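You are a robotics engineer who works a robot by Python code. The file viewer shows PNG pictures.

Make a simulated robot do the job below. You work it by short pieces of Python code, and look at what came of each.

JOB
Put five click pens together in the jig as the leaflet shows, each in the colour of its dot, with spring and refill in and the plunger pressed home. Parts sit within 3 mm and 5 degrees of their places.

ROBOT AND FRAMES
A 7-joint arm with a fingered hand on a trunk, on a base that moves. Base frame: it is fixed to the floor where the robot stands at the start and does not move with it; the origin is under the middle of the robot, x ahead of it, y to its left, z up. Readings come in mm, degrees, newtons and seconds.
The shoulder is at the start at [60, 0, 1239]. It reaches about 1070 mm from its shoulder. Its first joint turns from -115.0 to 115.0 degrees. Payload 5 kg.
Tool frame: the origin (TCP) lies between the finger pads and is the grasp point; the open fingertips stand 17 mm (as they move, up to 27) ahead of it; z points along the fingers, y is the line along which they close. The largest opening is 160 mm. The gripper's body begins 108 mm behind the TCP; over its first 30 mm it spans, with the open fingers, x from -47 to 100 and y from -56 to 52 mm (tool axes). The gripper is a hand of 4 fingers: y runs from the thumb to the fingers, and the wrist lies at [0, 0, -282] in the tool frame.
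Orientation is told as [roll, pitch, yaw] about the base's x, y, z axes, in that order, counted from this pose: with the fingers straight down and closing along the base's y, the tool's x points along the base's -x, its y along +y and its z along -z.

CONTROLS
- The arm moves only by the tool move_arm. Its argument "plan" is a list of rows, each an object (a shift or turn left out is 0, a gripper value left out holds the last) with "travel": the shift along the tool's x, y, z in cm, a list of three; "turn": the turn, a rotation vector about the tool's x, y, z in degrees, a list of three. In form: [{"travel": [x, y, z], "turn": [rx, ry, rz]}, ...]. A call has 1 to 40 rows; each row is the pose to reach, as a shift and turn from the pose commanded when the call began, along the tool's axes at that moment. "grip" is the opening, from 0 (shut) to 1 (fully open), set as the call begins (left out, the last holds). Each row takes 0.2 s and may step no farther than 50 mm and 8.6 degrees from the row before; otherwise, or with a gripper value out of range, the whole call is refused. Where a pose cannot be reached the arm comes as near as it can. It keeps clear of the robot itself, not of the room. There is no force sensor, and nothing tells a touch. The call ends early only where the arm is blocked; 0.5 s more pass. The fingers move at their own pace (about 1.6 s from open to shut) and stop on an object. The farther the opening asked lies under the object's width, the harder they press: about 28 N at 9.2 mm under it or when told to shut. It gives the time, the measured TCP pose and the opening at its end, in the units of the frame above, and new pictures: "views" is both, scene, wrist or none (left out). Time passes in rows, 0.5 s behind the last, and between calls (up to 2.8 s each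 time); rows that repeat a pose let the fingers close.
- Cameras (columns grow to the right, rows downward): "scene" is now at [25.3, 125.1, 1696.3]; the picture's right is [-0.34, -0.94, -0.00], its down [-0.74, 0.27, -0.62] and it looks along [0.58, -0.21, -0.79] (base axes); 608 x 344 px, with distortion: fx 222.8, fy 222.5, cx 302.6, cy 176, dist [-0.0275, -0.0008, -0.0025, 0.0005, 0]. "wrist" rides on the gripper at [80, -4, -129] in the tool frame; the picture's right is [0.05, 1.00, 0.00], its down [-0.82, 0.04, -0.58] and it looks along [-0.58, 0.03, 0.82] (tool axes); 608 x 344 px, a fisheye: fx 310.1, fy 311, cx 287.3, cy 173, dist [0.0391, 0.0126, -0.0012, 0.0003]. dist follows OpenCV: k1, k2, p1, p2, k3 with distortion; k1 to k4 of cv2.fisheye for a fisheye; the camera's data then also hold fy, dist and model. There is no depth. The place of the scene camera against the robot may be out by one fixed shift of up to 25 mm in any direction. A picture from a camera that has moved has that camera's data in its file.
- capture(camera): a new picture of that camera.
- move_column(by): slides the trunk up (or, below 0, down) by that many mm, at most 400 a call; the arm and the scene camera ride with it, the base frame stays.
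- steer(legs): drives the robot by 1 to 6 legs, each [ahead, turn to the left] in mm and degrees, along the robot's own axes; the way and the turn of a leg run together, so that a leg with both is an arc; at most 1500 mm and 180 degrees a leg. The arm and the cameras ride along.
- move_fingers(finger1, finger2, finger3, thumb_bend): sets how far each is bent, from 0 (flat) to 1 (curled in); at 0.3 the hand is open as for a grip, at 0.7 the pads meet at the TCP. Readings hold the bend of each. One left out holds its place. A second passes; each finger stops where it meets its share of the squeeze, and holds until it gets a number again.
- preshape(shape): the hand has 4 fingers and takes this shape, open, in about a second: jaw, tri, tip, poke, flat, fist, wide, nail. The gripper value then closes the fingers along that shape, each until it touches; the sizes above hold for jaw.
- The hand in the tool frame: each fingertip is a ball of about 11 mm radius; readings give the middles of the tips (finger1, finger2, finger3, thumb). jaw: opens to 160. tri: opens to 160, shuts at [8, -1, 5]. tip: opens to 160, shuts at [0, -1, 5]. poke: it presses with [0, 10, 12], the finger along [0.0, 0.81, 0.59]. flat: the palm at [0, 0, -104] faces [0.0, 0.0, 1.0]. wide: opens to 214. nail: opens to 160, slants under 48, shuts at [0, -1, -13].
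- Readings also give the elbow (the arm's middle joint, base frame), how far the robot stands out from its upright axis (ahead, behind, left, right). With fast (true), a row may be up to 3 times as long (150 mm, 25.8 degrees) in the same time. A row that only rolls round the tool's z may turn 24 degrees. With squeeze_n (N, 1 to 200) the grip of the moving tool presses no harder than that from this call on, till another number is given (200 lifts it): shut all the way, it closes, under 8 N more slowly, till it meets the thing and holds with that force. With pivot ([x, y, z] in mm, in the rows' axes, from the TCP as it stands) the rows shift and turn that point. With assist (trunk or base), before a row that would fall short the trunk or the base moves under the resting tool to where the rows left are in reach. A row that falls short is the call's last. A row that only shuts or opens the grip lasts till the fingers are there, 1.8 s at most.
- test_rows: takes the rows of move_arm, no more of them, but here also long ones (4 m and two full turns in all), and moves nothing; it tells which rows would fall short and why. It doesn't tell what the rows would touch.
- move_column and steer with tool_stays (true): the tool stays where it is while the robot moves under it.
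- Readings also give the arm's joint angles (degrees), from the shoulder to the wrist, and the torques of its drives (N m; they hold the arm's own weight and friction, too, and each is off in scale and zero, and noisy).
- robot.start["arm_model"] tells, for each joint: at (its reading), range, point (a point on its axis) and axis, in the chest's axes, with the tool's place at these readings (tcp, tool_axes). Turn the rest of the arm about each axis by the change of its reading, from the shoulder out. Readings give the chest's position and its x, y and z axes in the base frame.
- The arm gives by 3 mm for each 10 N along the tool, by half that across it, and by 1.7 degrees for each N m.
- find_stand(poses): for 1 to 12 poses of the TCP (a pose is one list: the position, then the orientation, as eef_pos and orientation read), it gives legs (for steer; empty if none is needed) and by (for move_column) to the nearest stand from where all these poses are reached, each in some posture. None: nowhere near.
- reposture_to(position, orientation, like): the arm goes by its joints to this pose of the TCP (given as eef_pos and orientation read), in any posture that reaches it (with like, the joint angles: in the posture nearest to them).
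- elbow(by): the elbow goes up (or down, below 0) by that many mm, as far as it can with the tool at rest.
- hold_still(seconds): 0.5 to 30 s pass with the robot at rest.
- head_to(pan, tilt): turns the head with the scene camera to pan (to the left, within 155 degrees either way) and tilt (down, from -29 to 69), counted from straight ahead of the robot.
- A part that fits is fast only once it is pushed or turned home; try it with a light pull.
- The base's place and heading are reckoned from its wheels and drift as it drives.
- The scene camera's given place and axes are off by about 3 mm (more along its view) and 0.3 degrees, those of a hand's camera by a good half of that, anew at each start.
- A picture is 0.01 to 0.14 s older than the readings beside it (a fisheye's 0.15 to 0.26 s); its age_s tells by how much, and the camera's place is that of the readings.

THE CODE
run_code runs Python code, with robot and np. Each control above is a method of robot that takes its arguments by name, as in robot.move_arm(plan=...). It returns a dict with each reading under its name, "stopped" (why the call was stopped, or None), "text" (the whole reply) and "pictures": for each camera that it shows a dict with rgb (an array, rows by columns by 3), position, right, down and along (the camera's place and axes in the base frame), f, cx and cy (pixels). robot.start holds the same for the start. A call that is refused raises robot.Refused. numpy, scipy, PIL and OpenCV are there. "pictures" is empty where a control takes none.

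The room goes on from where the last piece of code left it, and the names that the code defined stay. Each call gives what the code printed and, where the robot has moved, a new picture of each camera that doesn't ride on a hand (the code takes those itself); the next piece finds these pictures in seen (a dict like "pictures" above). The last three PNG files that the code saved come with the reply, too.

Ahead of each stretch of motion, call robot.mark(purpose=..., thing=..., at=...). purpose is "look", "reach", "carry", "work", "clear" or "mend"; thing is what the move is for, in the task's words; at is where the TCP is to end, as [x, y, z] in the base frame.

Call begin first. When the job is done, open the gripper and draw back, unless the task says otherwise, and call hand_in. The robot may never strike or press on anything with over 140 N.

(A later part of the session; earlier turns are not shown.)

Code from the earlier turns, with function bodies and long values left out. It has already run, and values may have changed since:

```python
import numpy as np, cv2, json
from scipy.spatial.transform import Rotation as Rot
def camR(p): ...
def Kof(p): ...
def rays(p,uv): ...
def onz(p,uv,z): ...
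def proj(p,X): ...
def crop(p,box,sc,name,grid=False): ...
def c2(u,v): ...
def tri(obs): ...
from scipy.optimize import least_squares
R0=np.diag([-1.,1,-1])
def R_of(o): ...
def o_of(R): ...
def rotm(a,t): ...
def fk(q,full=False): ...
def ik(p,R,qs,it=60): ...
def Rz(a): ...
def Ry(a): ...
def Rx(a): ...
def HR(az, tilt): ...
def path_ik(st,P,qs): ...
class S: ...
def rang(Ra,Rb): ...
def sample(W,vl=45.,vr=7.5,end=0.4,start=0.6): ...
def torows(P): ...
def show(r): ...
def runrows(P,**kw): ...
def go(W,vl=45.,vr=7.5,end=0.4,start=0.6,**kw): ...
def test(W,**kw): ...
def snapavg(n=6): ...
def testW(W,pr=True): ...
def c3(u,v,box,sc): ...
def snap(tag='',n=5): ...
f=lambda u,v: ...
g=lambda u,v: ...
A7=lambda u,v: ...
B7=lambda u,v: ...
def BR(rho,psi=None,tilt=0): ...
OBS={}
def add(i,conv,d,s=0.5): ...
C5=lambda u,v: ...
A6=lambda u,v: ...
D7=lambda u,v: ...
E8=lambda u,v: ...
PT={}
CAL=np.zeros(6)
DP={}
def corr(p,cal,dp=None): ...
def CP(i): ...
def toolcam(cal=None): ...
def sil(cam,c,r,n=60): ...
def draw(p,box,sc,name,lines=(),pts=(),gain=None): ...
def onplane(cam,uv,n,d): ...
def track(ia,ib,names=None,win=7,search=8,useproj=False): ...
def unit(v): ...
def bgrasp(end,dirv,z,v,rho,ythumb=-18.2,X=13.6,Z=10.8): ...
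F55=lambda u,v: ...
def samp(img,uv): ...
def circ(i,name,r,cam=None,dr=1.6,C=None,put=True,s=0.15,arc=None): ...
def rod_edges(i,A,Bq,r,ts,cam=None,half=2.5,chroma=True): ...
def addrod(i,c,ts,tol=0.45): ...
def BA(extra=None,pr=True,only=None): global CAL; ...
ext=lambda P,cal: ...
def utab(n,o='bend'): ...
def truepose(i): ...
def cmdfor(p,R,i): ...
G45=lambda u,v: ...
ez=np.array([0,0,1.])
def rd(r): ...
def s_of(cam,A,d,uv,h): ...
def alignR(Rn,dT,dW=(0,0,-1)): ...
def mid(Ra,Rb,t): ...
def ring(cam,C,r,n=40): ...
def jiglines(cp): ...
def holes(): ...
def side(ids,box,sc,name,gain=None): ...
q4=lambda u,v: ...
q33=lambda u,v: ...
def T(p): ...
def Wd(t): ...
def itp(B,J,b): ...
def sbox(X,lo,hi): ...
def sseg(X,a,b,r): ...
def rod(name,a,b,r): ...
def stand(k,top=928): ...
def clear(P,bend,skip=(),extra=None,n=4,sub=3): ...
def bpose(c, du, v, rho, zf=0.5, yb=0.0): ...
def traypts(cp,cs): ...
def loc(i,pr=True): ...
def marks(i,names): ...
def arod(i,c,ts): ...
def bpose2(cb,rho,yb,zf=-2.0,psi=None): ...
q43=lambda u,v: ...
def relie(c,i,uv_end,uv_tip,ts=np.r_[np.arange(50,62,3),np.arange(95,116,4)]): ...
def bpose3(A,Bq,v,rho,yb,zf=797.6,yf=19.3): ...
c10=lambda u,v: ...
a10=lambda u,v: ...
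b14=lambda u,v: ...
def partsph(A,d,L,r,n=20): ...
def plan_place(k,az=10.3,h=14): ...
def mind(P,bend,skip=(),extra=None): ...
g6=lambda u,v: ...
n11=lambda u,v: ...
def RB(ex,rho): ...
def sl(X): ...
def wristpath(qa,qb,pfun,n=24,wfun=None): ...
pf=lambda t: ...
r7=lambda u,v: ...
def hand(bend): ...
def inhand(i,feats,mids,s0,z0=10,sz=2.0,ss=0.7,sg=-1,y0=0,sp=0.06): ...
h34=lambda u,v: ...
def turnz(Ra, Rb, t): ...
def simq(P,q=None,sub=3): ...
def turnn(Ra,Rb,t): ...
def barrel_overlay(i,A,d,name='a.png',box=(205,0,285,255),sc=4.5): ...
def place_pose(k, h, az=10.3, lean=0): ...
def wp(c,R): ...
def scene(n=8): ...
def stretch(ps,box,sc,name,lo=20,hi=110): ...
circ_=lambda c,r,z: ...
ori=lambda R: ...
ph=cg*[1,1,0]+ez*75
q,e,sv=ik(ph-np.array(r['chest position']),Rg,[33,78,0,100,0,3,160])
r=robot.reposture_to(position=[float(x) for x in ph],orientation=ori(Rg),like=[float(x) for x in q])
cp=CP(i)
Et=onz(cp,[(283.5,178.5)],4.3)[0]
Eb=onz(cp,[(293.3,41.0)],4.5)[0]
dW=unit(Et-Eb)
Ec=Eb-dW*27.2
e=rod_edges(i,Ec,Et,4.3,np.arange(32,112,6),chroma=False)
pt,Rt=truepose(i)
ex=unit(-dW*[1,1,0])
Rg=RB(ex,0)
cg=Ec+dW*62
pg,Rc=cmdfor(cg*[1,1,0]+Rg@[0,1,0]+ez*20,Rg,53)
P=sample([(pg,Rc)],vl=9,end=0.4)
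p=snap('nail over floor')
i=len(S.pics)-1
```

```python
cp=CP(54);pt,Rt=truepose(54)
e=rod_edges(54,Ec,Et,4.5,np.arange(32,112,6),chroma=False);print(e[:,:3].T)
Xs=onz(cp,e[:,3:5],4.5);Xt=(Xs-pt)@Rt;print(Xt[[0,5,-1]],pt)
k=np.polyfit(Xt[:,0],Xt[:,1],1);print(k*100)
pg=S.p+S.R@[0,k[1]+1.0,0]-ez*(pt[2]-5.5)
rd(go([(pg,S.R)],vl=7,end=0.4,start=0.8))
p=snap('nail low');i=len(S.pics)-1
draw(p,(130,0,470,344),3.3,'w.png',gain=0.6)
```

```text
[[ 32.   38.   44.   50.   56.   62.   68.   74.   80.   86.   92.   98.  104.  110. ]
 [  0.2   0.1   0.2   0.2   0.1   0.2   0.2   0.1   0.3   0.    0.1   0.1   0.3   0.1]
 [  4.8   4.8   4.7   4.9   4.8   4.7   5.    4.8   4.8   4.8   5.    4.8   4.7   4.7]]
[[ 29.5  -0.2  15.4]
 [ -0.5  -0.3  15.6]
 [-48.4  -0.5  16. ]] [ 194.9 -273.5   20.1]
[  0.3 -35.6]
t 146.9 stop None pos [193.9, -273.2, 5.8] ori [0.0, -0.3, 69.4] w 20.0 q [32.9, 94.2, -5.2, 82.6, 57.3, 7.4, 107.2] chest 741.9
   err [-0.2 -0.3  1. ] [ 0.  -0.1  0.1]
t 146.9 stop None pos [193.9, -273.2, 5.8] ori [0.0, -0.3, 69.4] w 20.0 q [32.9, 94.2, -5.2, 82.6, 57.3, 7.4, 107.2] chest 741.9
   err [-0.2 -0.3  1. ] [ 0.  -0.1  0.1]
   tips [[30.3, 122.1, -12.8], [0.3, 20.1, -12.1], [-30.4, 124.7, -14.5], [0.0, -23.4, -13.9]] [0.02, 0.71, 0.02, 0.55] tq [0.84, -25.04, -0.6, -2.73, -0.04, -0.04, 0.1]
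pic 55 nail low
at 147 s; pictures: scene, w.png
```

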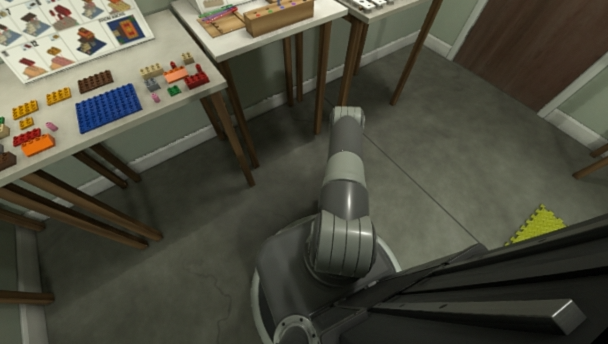

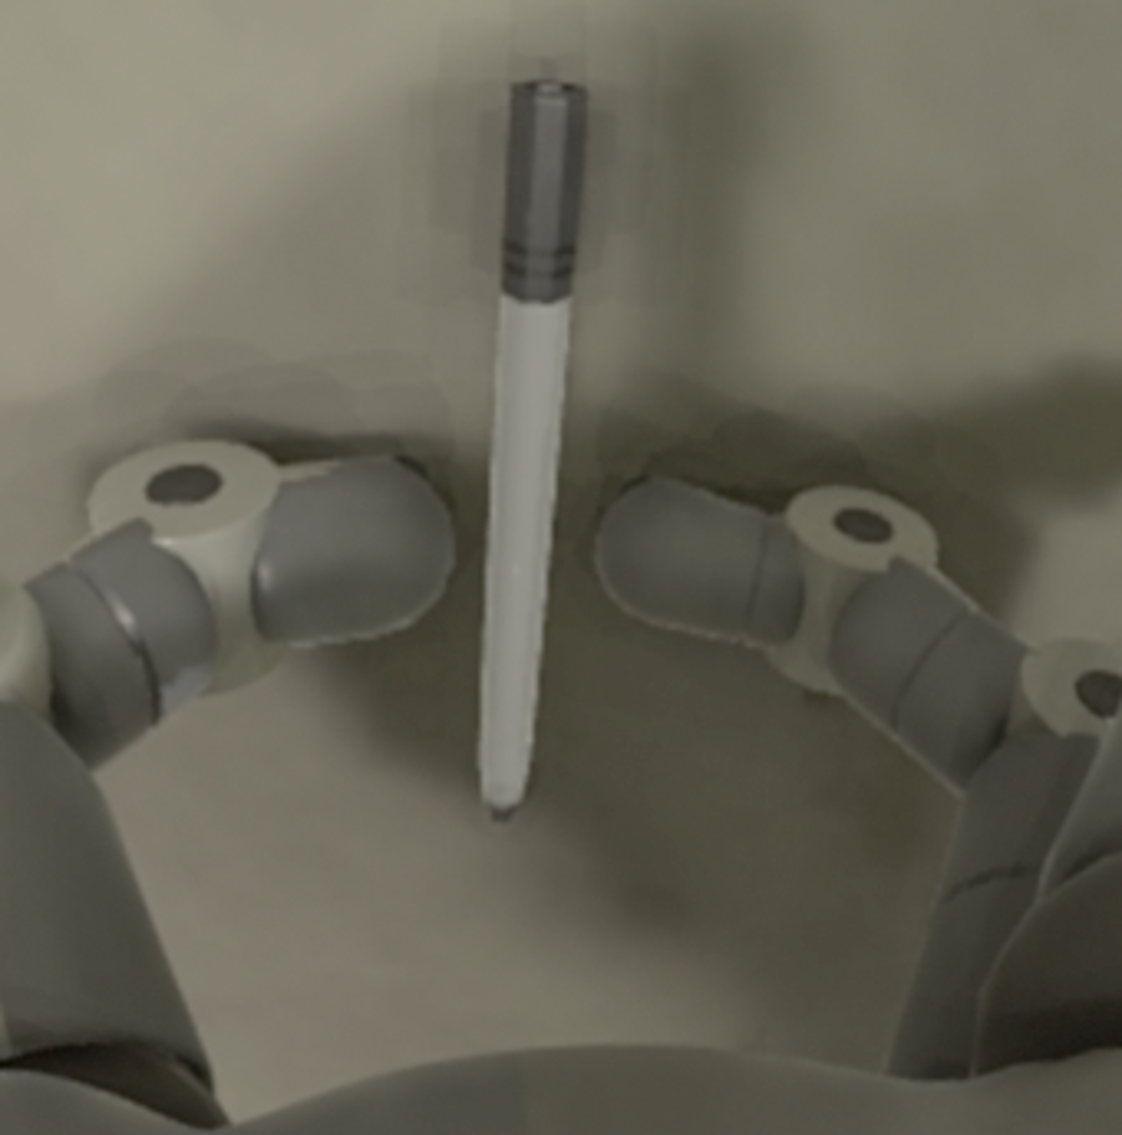

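```python
pg=S.p-ez*6.8
rd(runrows([(S.p-ez*4,S.R),(pg,S.R)]))
rd(runrows([(S.p,S.R)],grip=0.0,squeeze_n=5))
p=snap('nail shut');i=len(S.pics)-1
draw(p,(130,0,470,344),3.3,'w.png',gain=0.6)
```

```text
t 147.5 stop None pos [194.4, -271.4, -1.6] ori [0.1, -0.3, 69.4] w 20.0 q [32.6, 95.2, -5.4, 81.6, 57.4, 7.6, 107.4] chest 741.9
   err [0.3 1.5 0.4] [0.1 0.  0.1]
t 147.5 stop None pos [194.4, -271.4, -1.6] ori [0.1, -0.3, 69.4] w 20.0 q [32.6, 95.2, -5.4, 81.6, 57.4, 7.6, 107.4] chest 741.9
   err [0.3 1.5 0.4] [0.1 0.  0.1]
   tips [[30.3, 122.1, -12.8], [0.3, 20.1, -12.1], [-30.4, 124.7, -14.5], [0.0, -23.4, -13.9]] [0.03, 0.71, 0.02, 0.55] tq [1.54, -24.82, -1.18, -2.23, 0.07, 0.01, 0.06]
t 149.0 stop None pos [192.5, -272.3, -0.9] ori [0.5, -0.3, 69.3] w 4.0 q [31.7, 95.2, -6.3, 81.6, 57.4, 8.6, 108.0] chest 741.9
   err [-1.6  0.6  1.1] [ 0.2  0.4 -0. ]
t 149.0 stop None pos [192.5, -272.3, -0.9] ori [0.5, -0.3, 69.3] w 4.0 q [31.7, 95.2, -6.3, 81.6, 57.4, 8.6, 108.0] chest 741.9
   err [-1.6  0.6  1.1] [ 0.2  0.4 -0. ]
   tips [[29.9, 117.4, -8.6], [-0.3, 9.9, -12.8], [-30.1, 116.9, -7.9], [0.2, -16.2, -15.3]] [0.08, 0.75, 0.08, 0.87] tq [0.23, -25.08, -0.98, -4.6, -0.07, -0.42, 0.2]
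pic 56 nail shut
at 149 s; pictures: scene, w.png
```

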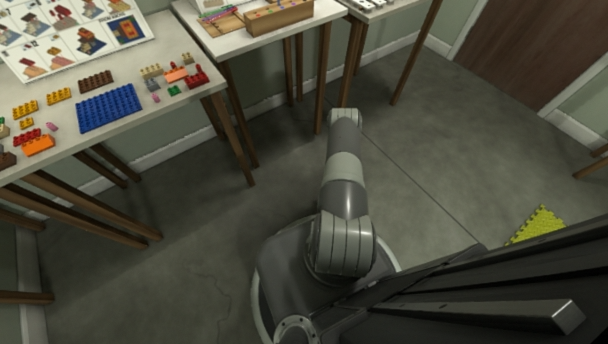

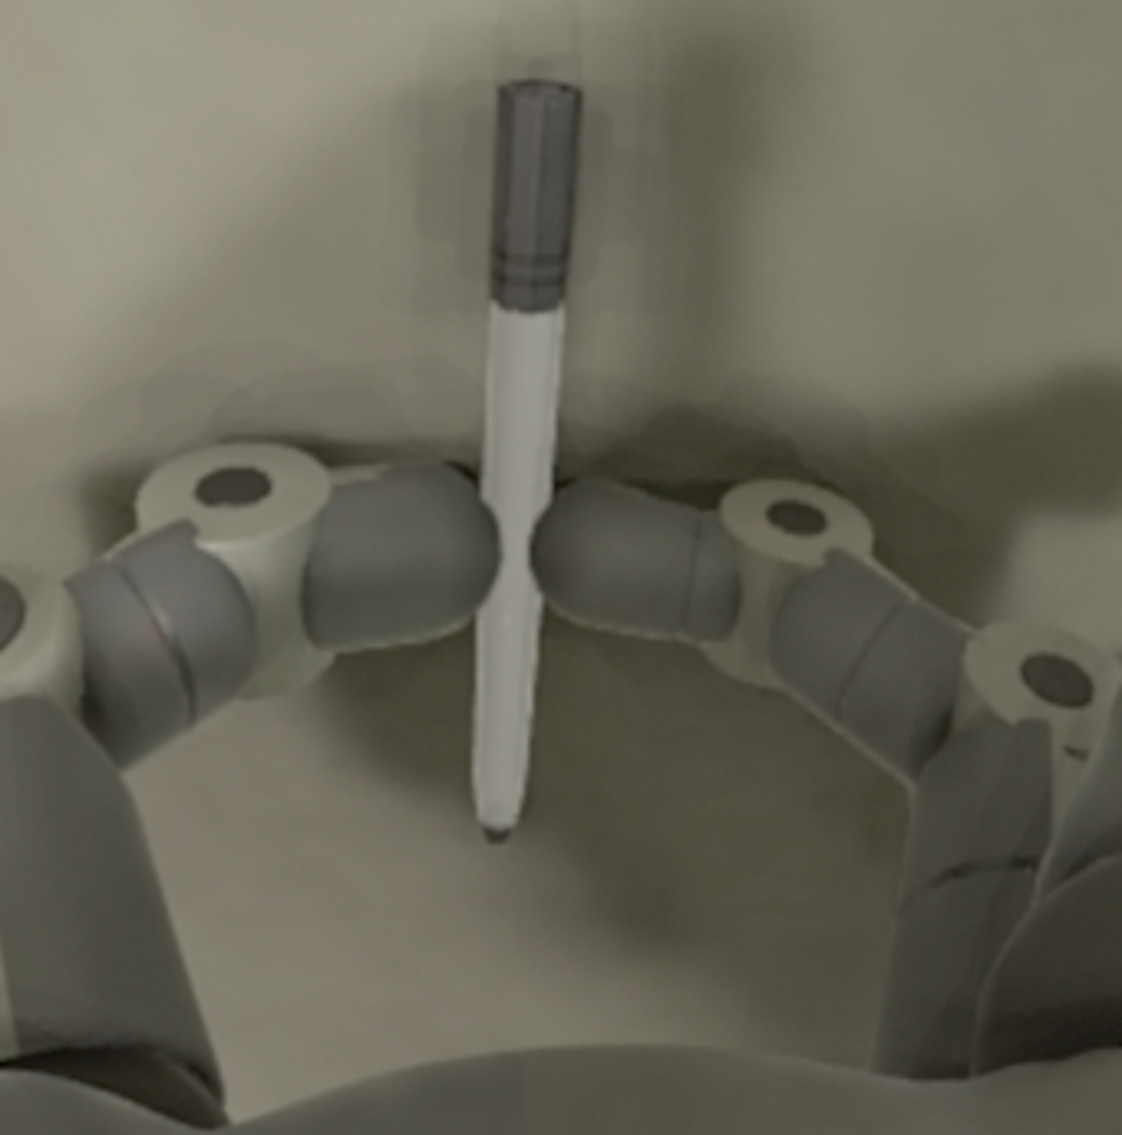

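```python
rd(runrows([(S.p+ez*h,S.R) for h in (8,16,24)]))
p=snap('nail lifted');i=len(S.pics)-1
side([56,i],(200,0,380,270),3.3,'w.png',gain=0.6)
```

```text
t 150.1 stop None pos [193.8, -271.4, 22.8] ori [0.0, -0.4, 69.4] w 2.4 q [33.6, 91.4, -4.3, 85.9, 57.7, 6.2, 106.5] chest 741.8
   err [-0.3  1.5  0.8] [ 0.1 -0.1  0.1]
t 150.1 stop None pos [193.8, -271.4, 22.8] ori [0.0, -0.4, 69.4] w 2.4 q [33.6, 91.4, -4.3, 85.9, 57.7, 6.2, 106.5] chest 741.8
   err [-0.3  1.5  0.8] [ 0.1 -0.1  0.1]
   tips [[29.5, 110.0, -2.8], [-0.3, 9.5, -12.4], [-30.9, 108.8, -2.4], [-0.4, -15.0, -14.9]] [0.14, 0.75, 0.15, 0.87] tq [0.66, -25.12, -1.25, -1.88, 0.01, -0.2, 0.1]
pic 57 nail lifted
at 150 s; pictures: scene, w.png
```

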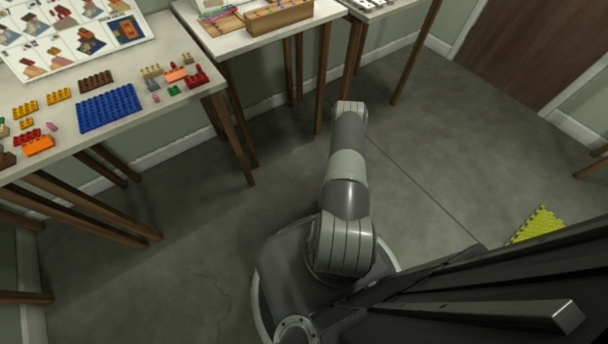

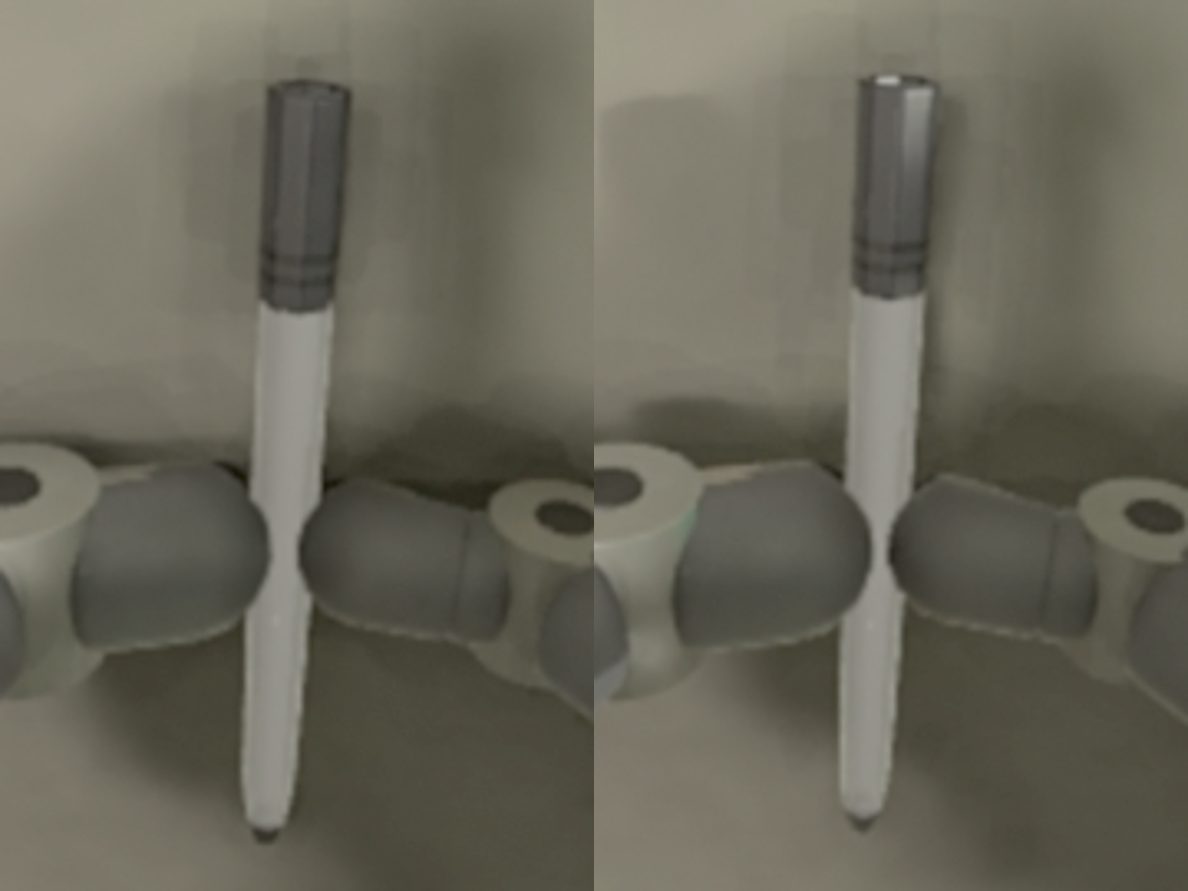

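```python
rd(robot.hold_still(seconds=2.0))
p=snap('nail lifted rest');i=len(S.pics)-1
side([57,i],(235,0,335,270),4.2,'w.png',gain=0.6)
a=S.pics[57]['rgb'].astype(float);b=S.pics[i]['rgb'].astype(float)
crop(np.clip(128+(b-a)*4,0,255).astype(np.uint8),(130,0,470,344),3,'a.png')
```

```text
t 152.1 stop None pos [193.7, -271.6, 22.7] ori [0.0, -0.2, 69.4] w 1.9 q [33.5, 91.4, -4.4, 85.9, 57.7, 6.3, 106.5] chest 741.9
   err [-0.4  1.3  0.7] [-0.1 -0.1  0.1]
   tips [[29.5, 110.0, -2.8], [-0.8, 10.0, -12.3], [-30.9, 108.8, -2.4], [-0.1, -14.7, -14.0]] [0.14, 0.75, 0.15, 0.86] tq [0.99, -24.29, -0.73, -2.84, -0.05, -0.1, 0.08]
pic 58 nail lifted rest
at 152 s; pictures: scene, w.png, a.png
```

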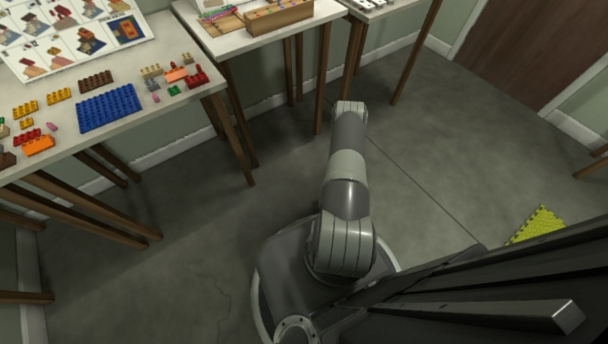

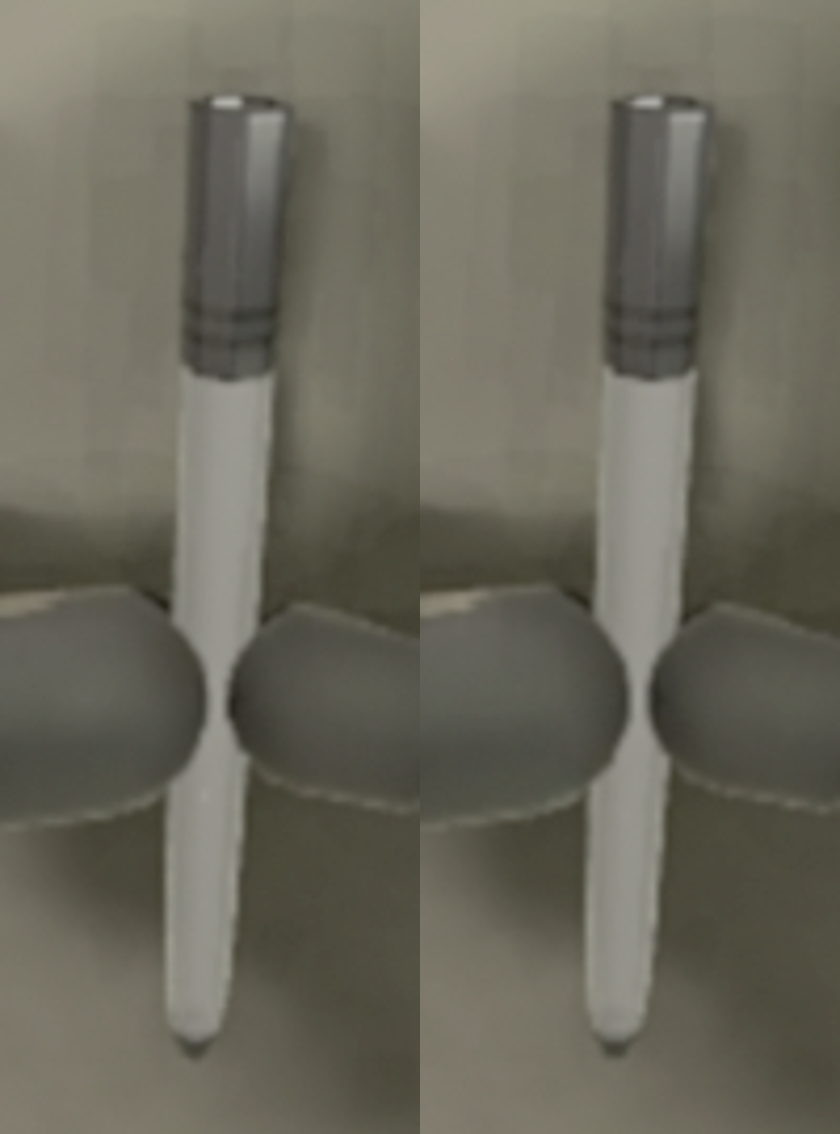

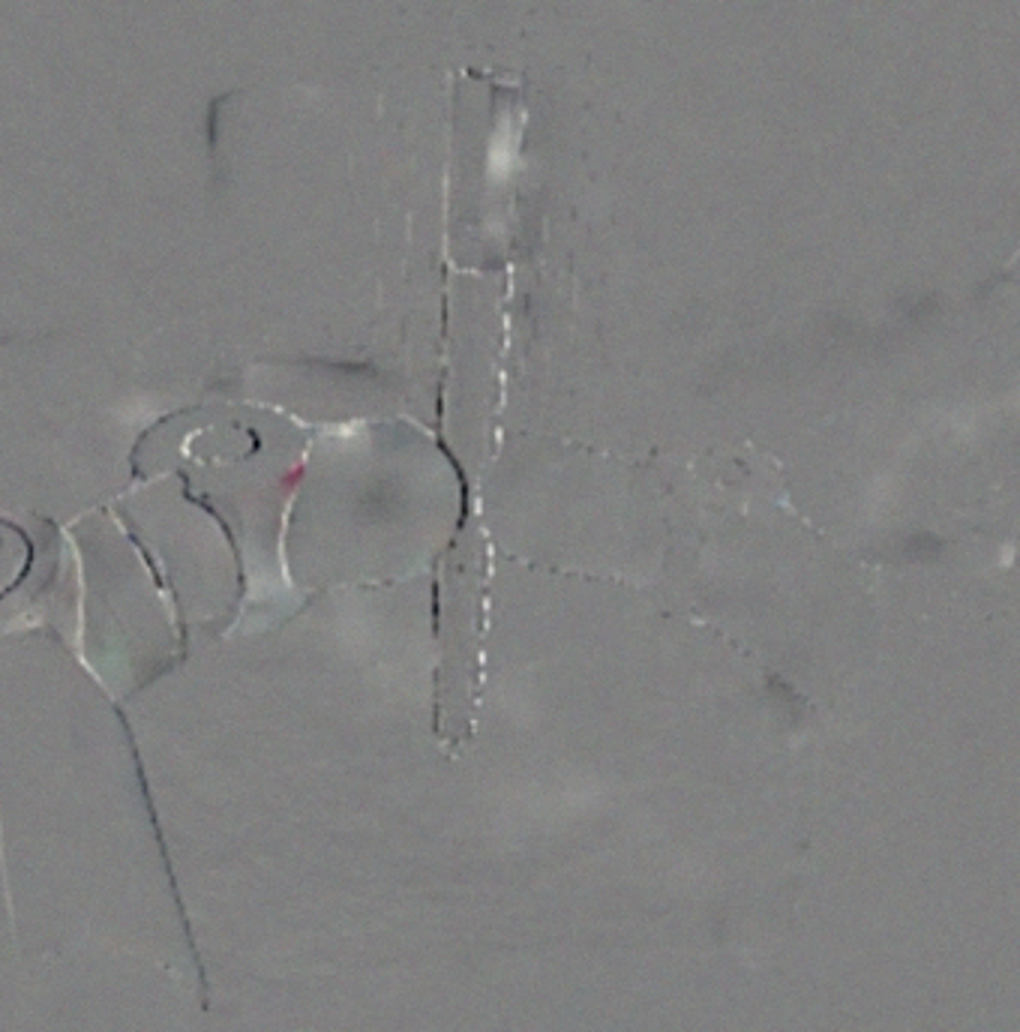

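```python
robot.mark(purpose='mend',thing='black barrel',at=[633.,-265.,917.])
for by in (400,96):
    r=robot.move_column(by=by);S.p=S.p+ez*(r['chest position'][2]-S.last['chest position'][2]);rd(r)
p=snap('nail trunk up');i=len(S.pics)-1
side([58,i],(235,0,335,270),4.2,'w.png',gain=0.6)
```

```text
t 157.2 stop None pos [193.1, -273.8, 420.8] ori [0.1, -0.2, 69.4] w 1.9 q [33.3, 91.3, -4.6, 86.1, 59.1, 6.5, 105.2] chest 1141.2
   err [-1.  -0.9 -0.5] [-0.   0.   0.1]
   tips [[29.5, 110.0, -2.8], [-0.8, 10.0, -12.3], [-30.9, 108.8, -2.4], [-0.1, -14.7, -14.0]] [0.14, 0.75, 0.15, 0.86] tq [0.18, -24.74, -1.55, -3.25, 0.1, -0.15, 0.08]
t 158.9 stop None pos [193.7, -273.5, 519.2] ori [0.0, -0.2, 69.4] w 1.9 q [33.5, 91.0, -4.4, 86.4, 58.9, 6.3, 105.3] chest 1235.6
   err [-0.4 -0.6  3.5] [-0.1 -0.1  0.1]
   tips [[29.5, 110.0, -2.8], [-0.8, 10.0, -12.3], [-30.9, 108.8, -2.4], [-0.1, -14.7, -14.0]] [0.14, 0.75, 0.15, 0.86] tq [-0.21, -25.32, -1.07, -2.04, -0.09, -0.07, 0.22]
pic 59 nail trunk up
at 159 s; pictures: scene, w.png
```

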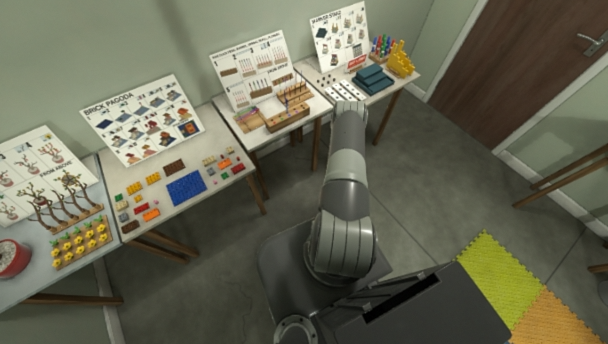

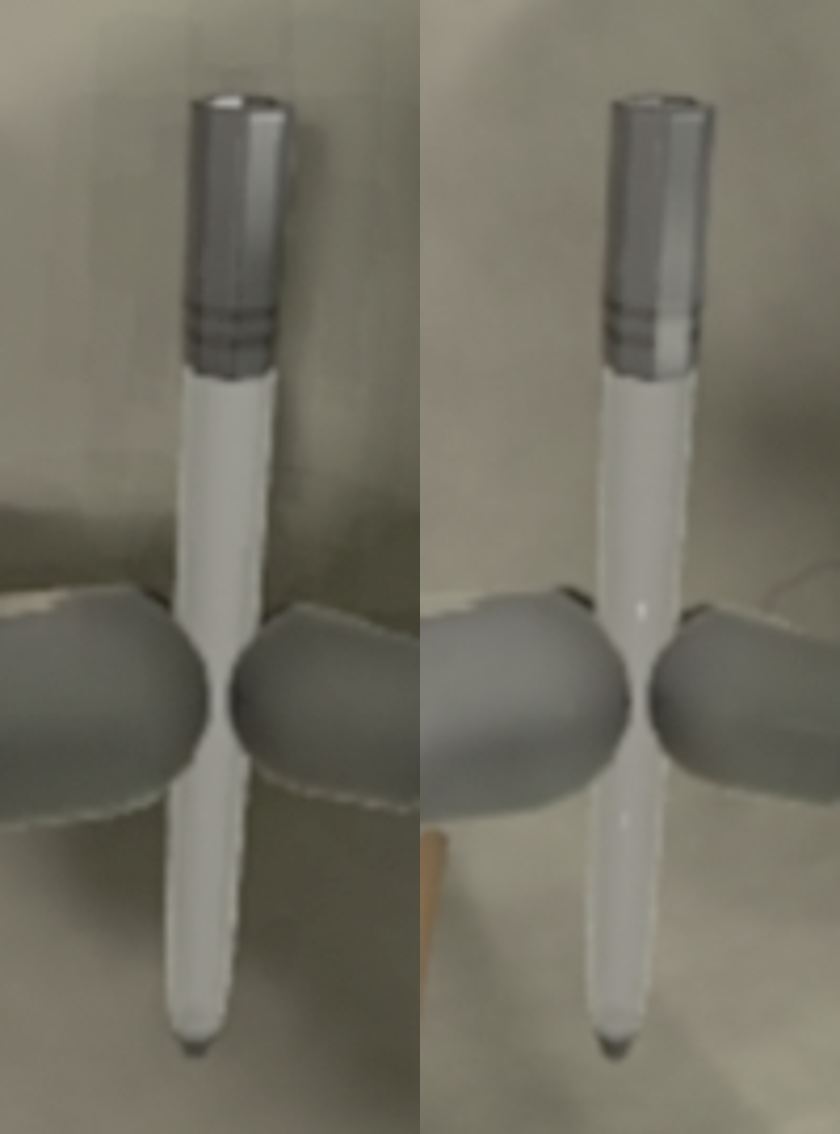

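```python
pt,Rt=truepose(55)
A55=Rt.T@(Ec-pt);print(A55,Rt.T@dW*100)
def fitrod(i,A,d,ss,r=4.7,chroma=False):
    e=rod_edges(i,A,A+d*136,r,ss,cam=toolcam(),chroma=chroma,half=2.0);return e
e=fitrod(59,np.array([62,-2.3,-2.5]),np.array([-1.,0,0]),np.r_[np.arange(31,48,3),np.arange(84,112,4)]);print(e[:,:3].T)
# collar end (near side) and tip rows read from the enlarged picture
A,d=inhand(59,{'top':(0,24.3),'colb':(0,90.3),'tip0':(0,250.3)},e[:,3:5],62,z0=-2.5,sz=2.0,ss=2.0,y0=-2.3)
print(A,d*100)
barrel_overlay(59,A,d,box=(250,10,325,265),sc=4.5)
```

```text
[60.5 -1.3 -0.4] [-100.    -0.1    0.8]
[[ 31.   34.   37.   40.   43.   46.   84.   88.   92.   96.  100.  104.  108. ]
 [ -0.2  -0.3  -0.2  -0.3  -0.3  -0.1   0.1   0.    0.1  -0.    0.1   0.2   0.3]
 [  4.7   4.8   4.9   4.9   4.8   4.9   4.7   4.8   5.    4.9   4.7   4.9   4.9]]
y0,z0,s0 [-2.4 -2.  62.2] yaw,pitch [0.4 1.3] sd [0.1 0.8 0.3] [0.1 0.4] res [ 0.2  0.1  0.4 -0.   0.   0.  -0.6  0.4 -0.4  0.3  0.7 -0.4 -0.4  0.2  0.1  0.4  0.3 -0.1 -0.5]
[62.1 -2.8 -3.4] [-100.     0.6    2.3]
at 159 s; pictures: a.png
```

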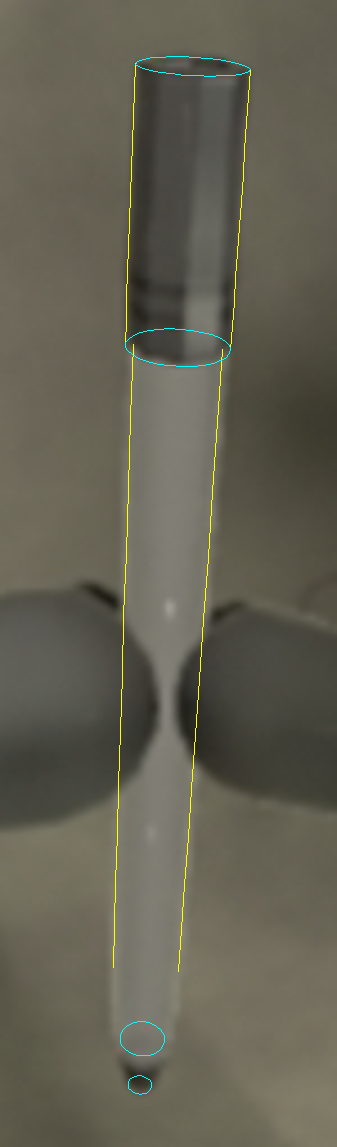

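```python
tc=toolcam()
def onx(uv,x):
    r=rays(tc,[uv])[0];return tc['position']+r*(x-tc['position'][0])/r[0]
print('thDIP',onx((200.6,147.6),13),'f2DIP',onx((371.5,156.7),11),'f2PIP',onx((450.3,206.4),12),'thPIP',onx((124,185),16))
print('open20 thDIP',onx((130+183/3.3,485/3.3),13),'f2DIP',onx((130+864/3.3,524/3.3),11),'f2PIP',onx((130+1105/3.3,692/3.3),12))
print('splay f1DIP',onx((546,129),41),'f1PIP',onx((549,163.5),42), 'open f2DIP',onx((466.5,163),11),'thDIP',onx((109.5,142.5),13),'thPIP',onx((103,192),16))
draw(S.pics[59],(0,0,608,344),2,'w.png',gain=0.7)
tipT=A+d*136.4;pin=A+d*62.2
ph,Rp=place_pose(4,12);print(T(ph))
pd=Wd(T(ph)+[-45,0,25])-[217,0,0]
c0=S.p.copy();Ra=S.R.copy()
W=[(c0+[10,0,150],mid(Ra,Rp,0.12)),(c0*0.6+pd*0.4+[0,0,130],mid(Ra,Rp,0.5)),(pd,Rp)]
P=sample(W,vl=38,vr=6);print(len(P));print(simq(P)[::2]);testW(W)
```

```text
thDIP [ 13.  -39.2 -20.6] f2DIP [ 11.   35.1 -18.4] f2PIP [ 12.   59.1 -52.1] thPIP [ 16.  -60.  -52.4]
open20 thDIP [ 13.  -46.  -20.5] f2DIP [ 11.   44.5 -19.2] f2PIP [ 12.   64.9 -53.9]
splay f1DIP [ 41.  107.4 -35.1] f1PIP [ 42.   80.1 -66. ] open f2DIP [ 11.   84.5 -18.7] thDIP [ 13.  -84.6 -18.4] thPIP [ 16.  -66.4 -57. ]
[ 570.3 -376.7  923.3]
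26
[[ 38.4  86.6   1.   92.3  58.4  -1.3 102.8]
 [ 48.3  76.8  11.3 105.9  52.4 -16.8 104.1]
 [ 55.3  69.5  18.6 117.7  43.7 -30.4 108.7]
 [ 59.6  66.3  22.6 125.3  35.4 -42.3 112.4]
 [ 62.4  65.2  24.3 130.2  27.7 -52.9 114.5]
 [ 64.6  65.3  24.4 133.3  20.  -62.4 115. ]
 [ 66.5  65.9  23.4 134.8  11.6 -70.4 114.4]
 [ 67.9  66.3  21.7 135.    2.4 -76.6 113.3]
 [ 68.6  66.5  19.5 133.6  -7.1 -81.1 112.3]
 [ 68.5  66.6  17.2 130.8 -16.6 -84.7 111.9]
 [ 67.8  66.7  15.1 126.5 -25.6 -87.8 112. ]
 [ 66.6  67.2  13.4 120.9 -33.8 -90.8 112.7]
 [ 65.3  68.   12.3 115.1 -40.1 -93.4 113.5]]
every row is in reach
at 159 s; pictures: scene, w.png
```

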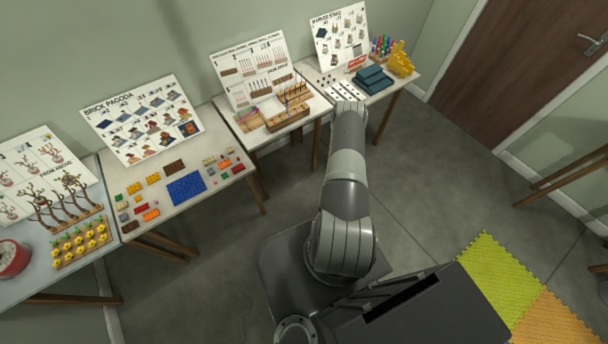

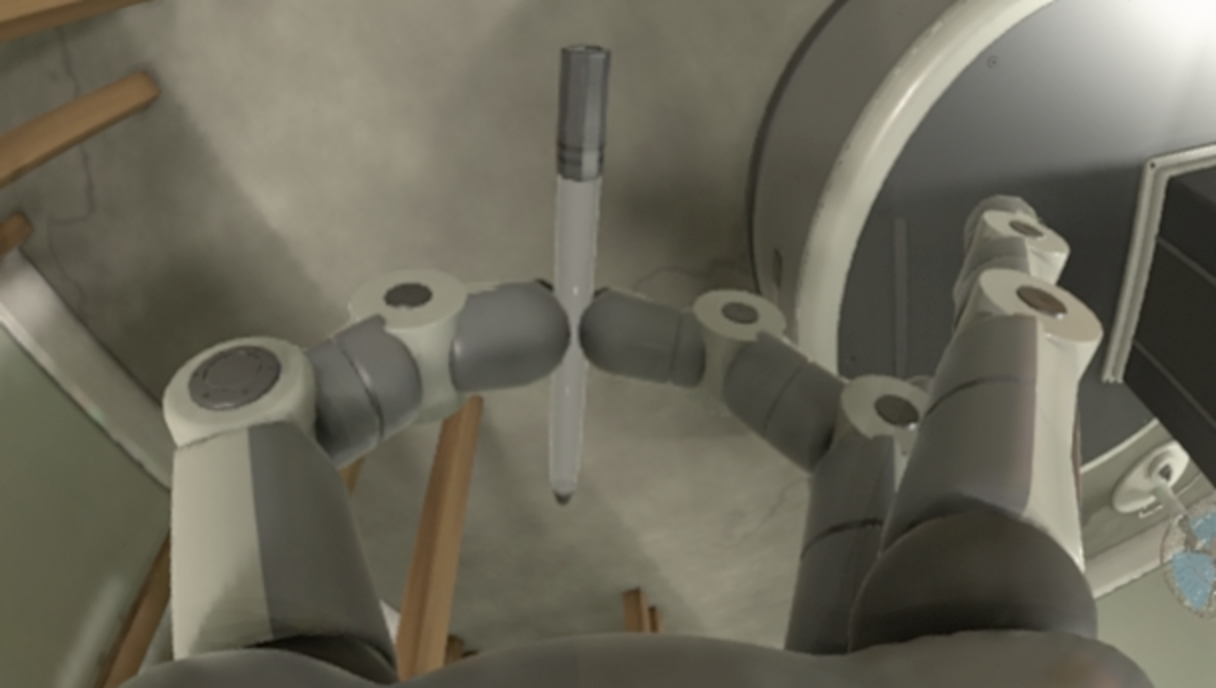

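```python
rd(runrows(P))
p=snap('nail upright');i=len(S.pics)-1
side([59,i],(235,0,335,270),4.2,'a.png',gain=0.8);draw(p,(0,0,608,344),2,'w.png')
```

```text
t 164.5 stop None pos [366.8, -277.4, 950.9] ori [-22.5, 88.5, 167.8] w 1.4 q [64.3, 68.6, 11.3, 112.7, -41.5, -94.6, 114.5] chest 1239.0
   err [-0.4 -0.7  2.6] [ 0.2  0.1 -0. ]
t 164.5 stop None pos [366.8, -277.4, 950.9] ori [-22.5, 88.5, 167.8] w 1.4 q [64.3, 68.6, 11.3, 112.7, -41.5, -94.6, 114.5] chest 1239.0
   err [-0.4 -0.7  2.6] [ 0.2  0.1 -0. ]
   tips [[29.5, 110.0, -2.8], [-0.2, 9.0, -12.2], [-30.9, 108.8, -2.4], [-0.1, -14.7, -14.0]] [0.14, 0.75, 0.15, 0.85] tq [0.85, -24.51, 4.7, -2.44, -0.2, -1.75, -0.03]
pic 60 nail upright
at 165 s; pictures: scene, a.png, w.png
```

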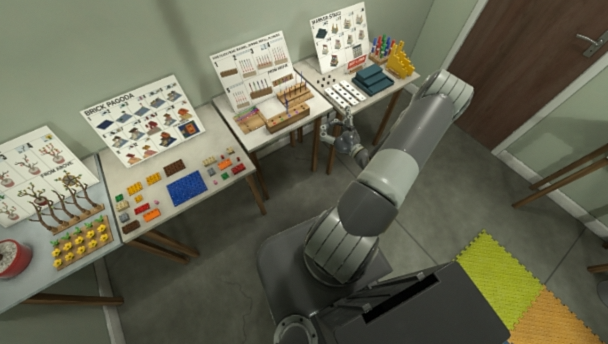

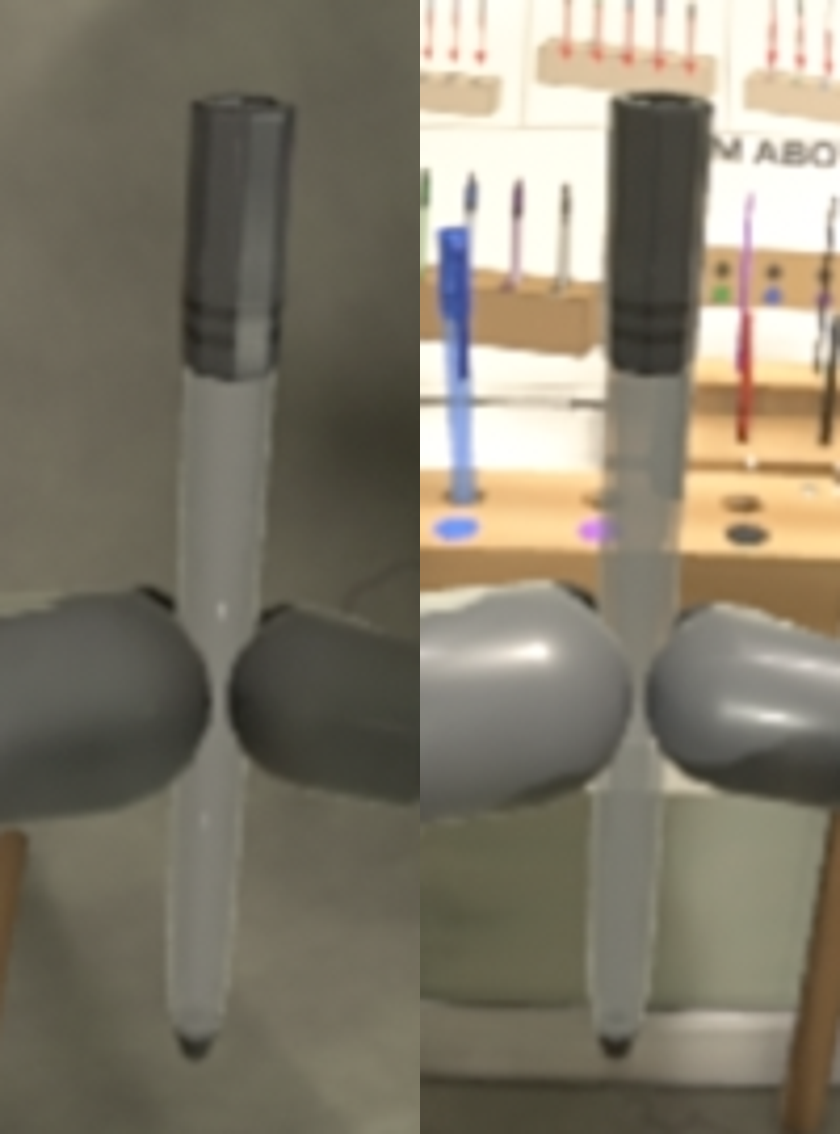

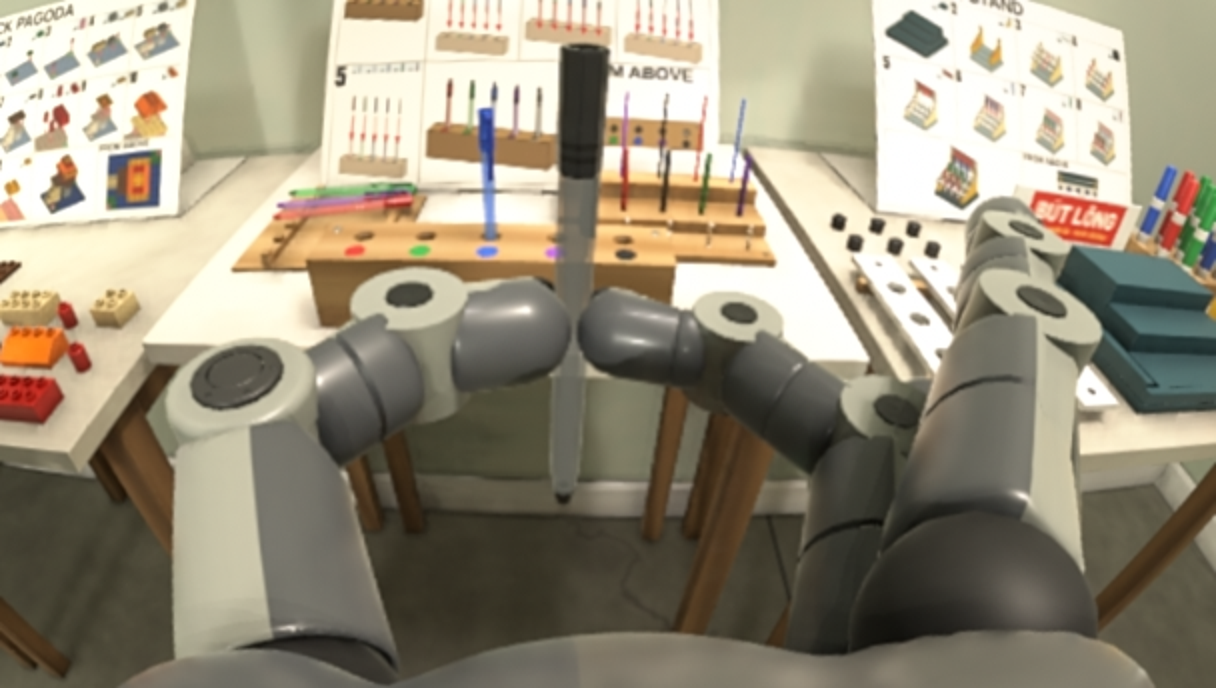

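```python
c_before=np.array(S.last['chest position']);e_before=np.array(S.last['eef_pos'])
r=robot.steer(legs=[[217,0]]);print(r['text'])
r=robot.hold_still(seconds=0.5)
S.p=S.p+np.array(r['eef_pos'])-e_before;rd(r)
p=snap('back at table');i=len(S.pics)-1;cp=CP(i)
draw(cp,(0,0,608,344),2,'w.png',pts=[(proj(cp,PT[n]),'cyan') for n in ('h0','d0','h1','d1','h4','d4','h3','d3','d2','jscrewL','pl0t','pl1t','pl2t','pl3t','pl4t','rf0t','rf1t','rf2t','rf3t','rf4t','rscrewL')])
```

```text
time: 166.5
eef_pos: [596.7, -276.3, 950.3]
orientation: [-25.0, 88.6, 165.5]
gripper_width: 1.4
shape: nail
bend: [0.14, 0.75, 0.15, 0.85]
fingertips: [[29.5, 110.0, -2.8], [-0.2, 9.0, -12.2], [-30.9, 108.8, -2.4], [-0.1, -14.7, -14.0]]
joint angles: [64.4, 68.6, 11.4, 112.8, -41.3, -94.6, 114.5]
joint torques: [-0.09, -24.31, 3.81, -2.41, -0.25, -1.71, 0.1]
elbow: [236.8, -337.3, 1346.1]
trunk travel left (down, up): [-849.0, 141.0]
robot x, y, heading: [10.1, -0.1, 0.3]
stands out: [617.0, 302.0, 345.0, 421.0]
chest position: [10.3, -1.7, 1240.1]
chest axes: [[1.0, 0.003, -0.0005], [-0.003, 1.0, 0.0001], [0.0005, -0.0001, 1.0]]
head pan, tilt: [-25.0, 59.9]
t 167.0 stop None pos [594.8, -276.4, 951.7] ori [-25.2, 88.4, 165.1] w 1.4 q [64.4, 68.6, 11.4, 112.8, -41.3, -94.6, 114.5] chest 1239.9
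   err [-0.4 -0.7  2.6] [ 0.3  0.2 -0. ]
   tips [[29.5, 110.0, -2.8], [-0.2, 9.0, -12.2], [-30.9, 108.8, -2.4], [-0.1, -14.7, -14.0]] [0.14, 0.75, 0.15, 0.85] tq [0.26, -22.9, 5.21, -2.47, -0.12, -1.76, 0.07]
pic 61 back at table
at 167 s; pictures: scene, w.png
```

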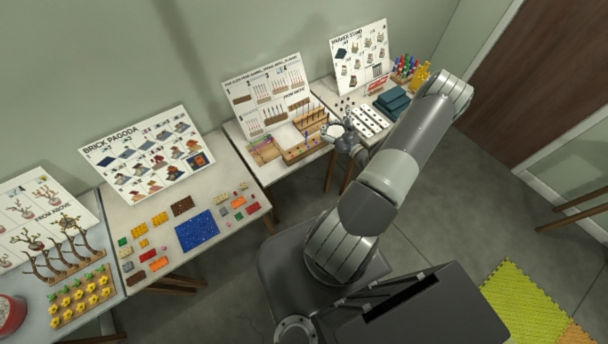

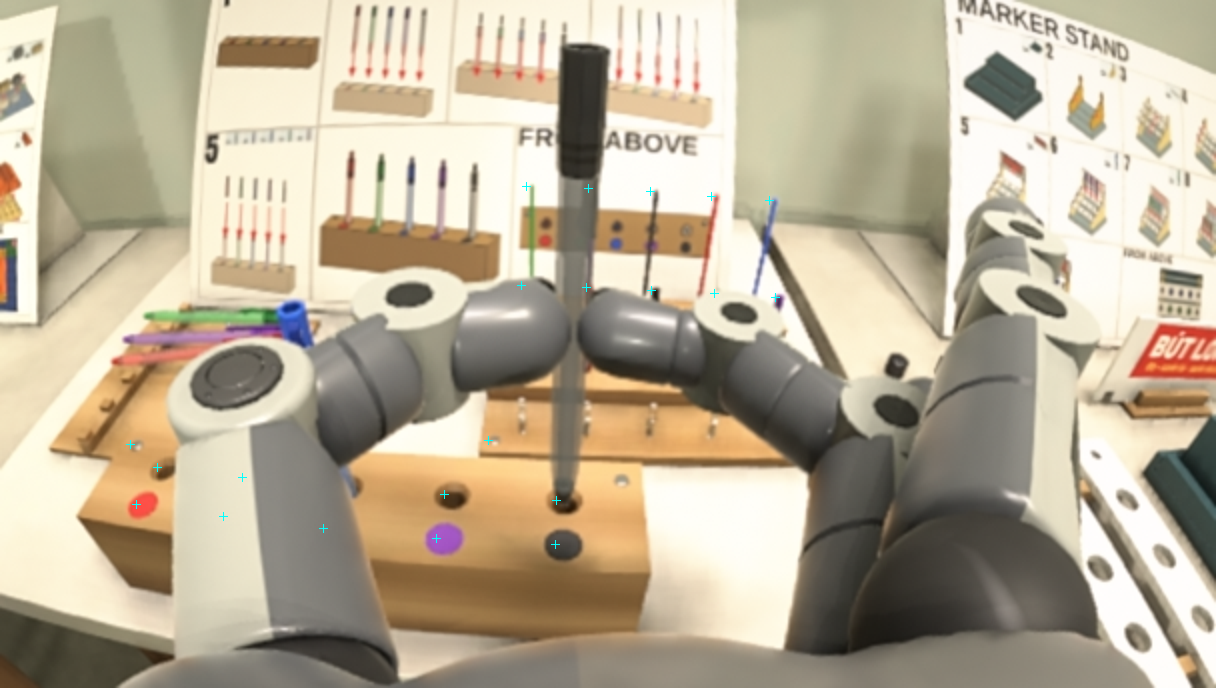

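```python
np.set_printoptions(precision=2,suppress=True,linewidth=160)
DP[61]=np.array([-0.5,3.0,0,0,0,0])
for it in range(2):
    marks(61,['d0','d3','d4','h3'])
    ks=[n for (j,n) in OBS if j==61]
    extra={'rf0t':(265.6,93.2),'rf2t':(327.8,96.0),'rf3t':(358.0,98.2),'rf4t':(387.2,100.0),'jscrewL':(68.3,222.3),'rscrewL':(247.0,220.2)}
    X=np.array([PT[n] for n in ks]+[PT[n] for n in extra]);U=np.array([OBS[(61,n)][:2] for n in ks]+list(extra.values()));w=np.r_[[0.25]*len(ks),[0.7]*len(extra)]
    so=least_squares(lambda dp:np.r_[dp/np.array([6,6,1,.12,.12,.4]),((proj(corr(S.pics[61],CAL,dp),X)-U)/w[:,None]).ravel()],DP[61],loss='soft_l1',f_scale=2);DP[61]=so.x
    print(ks,so.x,np.sqrt(np.diag(np.linalg.inv(so.jac.T@so.jac))),(so.fun[6:].reshape(-1,2)*w[:,None]).T)
cp=CP(61)
draw(cp,(40,80,400,300),3.4,'w.png',pts=[(proj(cp,PT[n]),'cyan') for n in ('h0','d0','h4','d4','h3','d3','jscrewL','pl4t','rf0t','rf1t','rf2t','rf3t','rf4t','rscrewL','jigFL','trayFL')])
print(T(onz(cp,[(310.6,240.4)],837.1)))
```

```text
['d0', 'd3', 'd4', 'h3'] [-0.81  2.59  0.35  0.07  0.01  0.11] [0.29 0.25 0.36 0.1  0.1  0.08] [[-0.04  0.07 -0.12  0.16  0.09 -0.31  0.07 -0.05 -0.47 -0.15]
 [-0.05  0.17 -0.01 -0.13 -0.03  0.   -0.11  0.34 -0.06 -0.12]]
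['d0', 'd3', 'd4', 'h3'] [-0.78  2.6   0.33  0.07  0.01  0.11] [0.29 0.25 0.36 0.1  0.1  0.08] [[-0.04  0.06 -0.13  0.17  0.09 -0.31  0.08 -0.05 -0.5  -0.15]
 [-0.05  0.15 -0.01 -0.11 -0.04 -0.01 -0.11  0.33 -0.05 -0.11]]
[[ 579.34 -398.46  837.1 ]]
at 167 s; pictures: w.png
```

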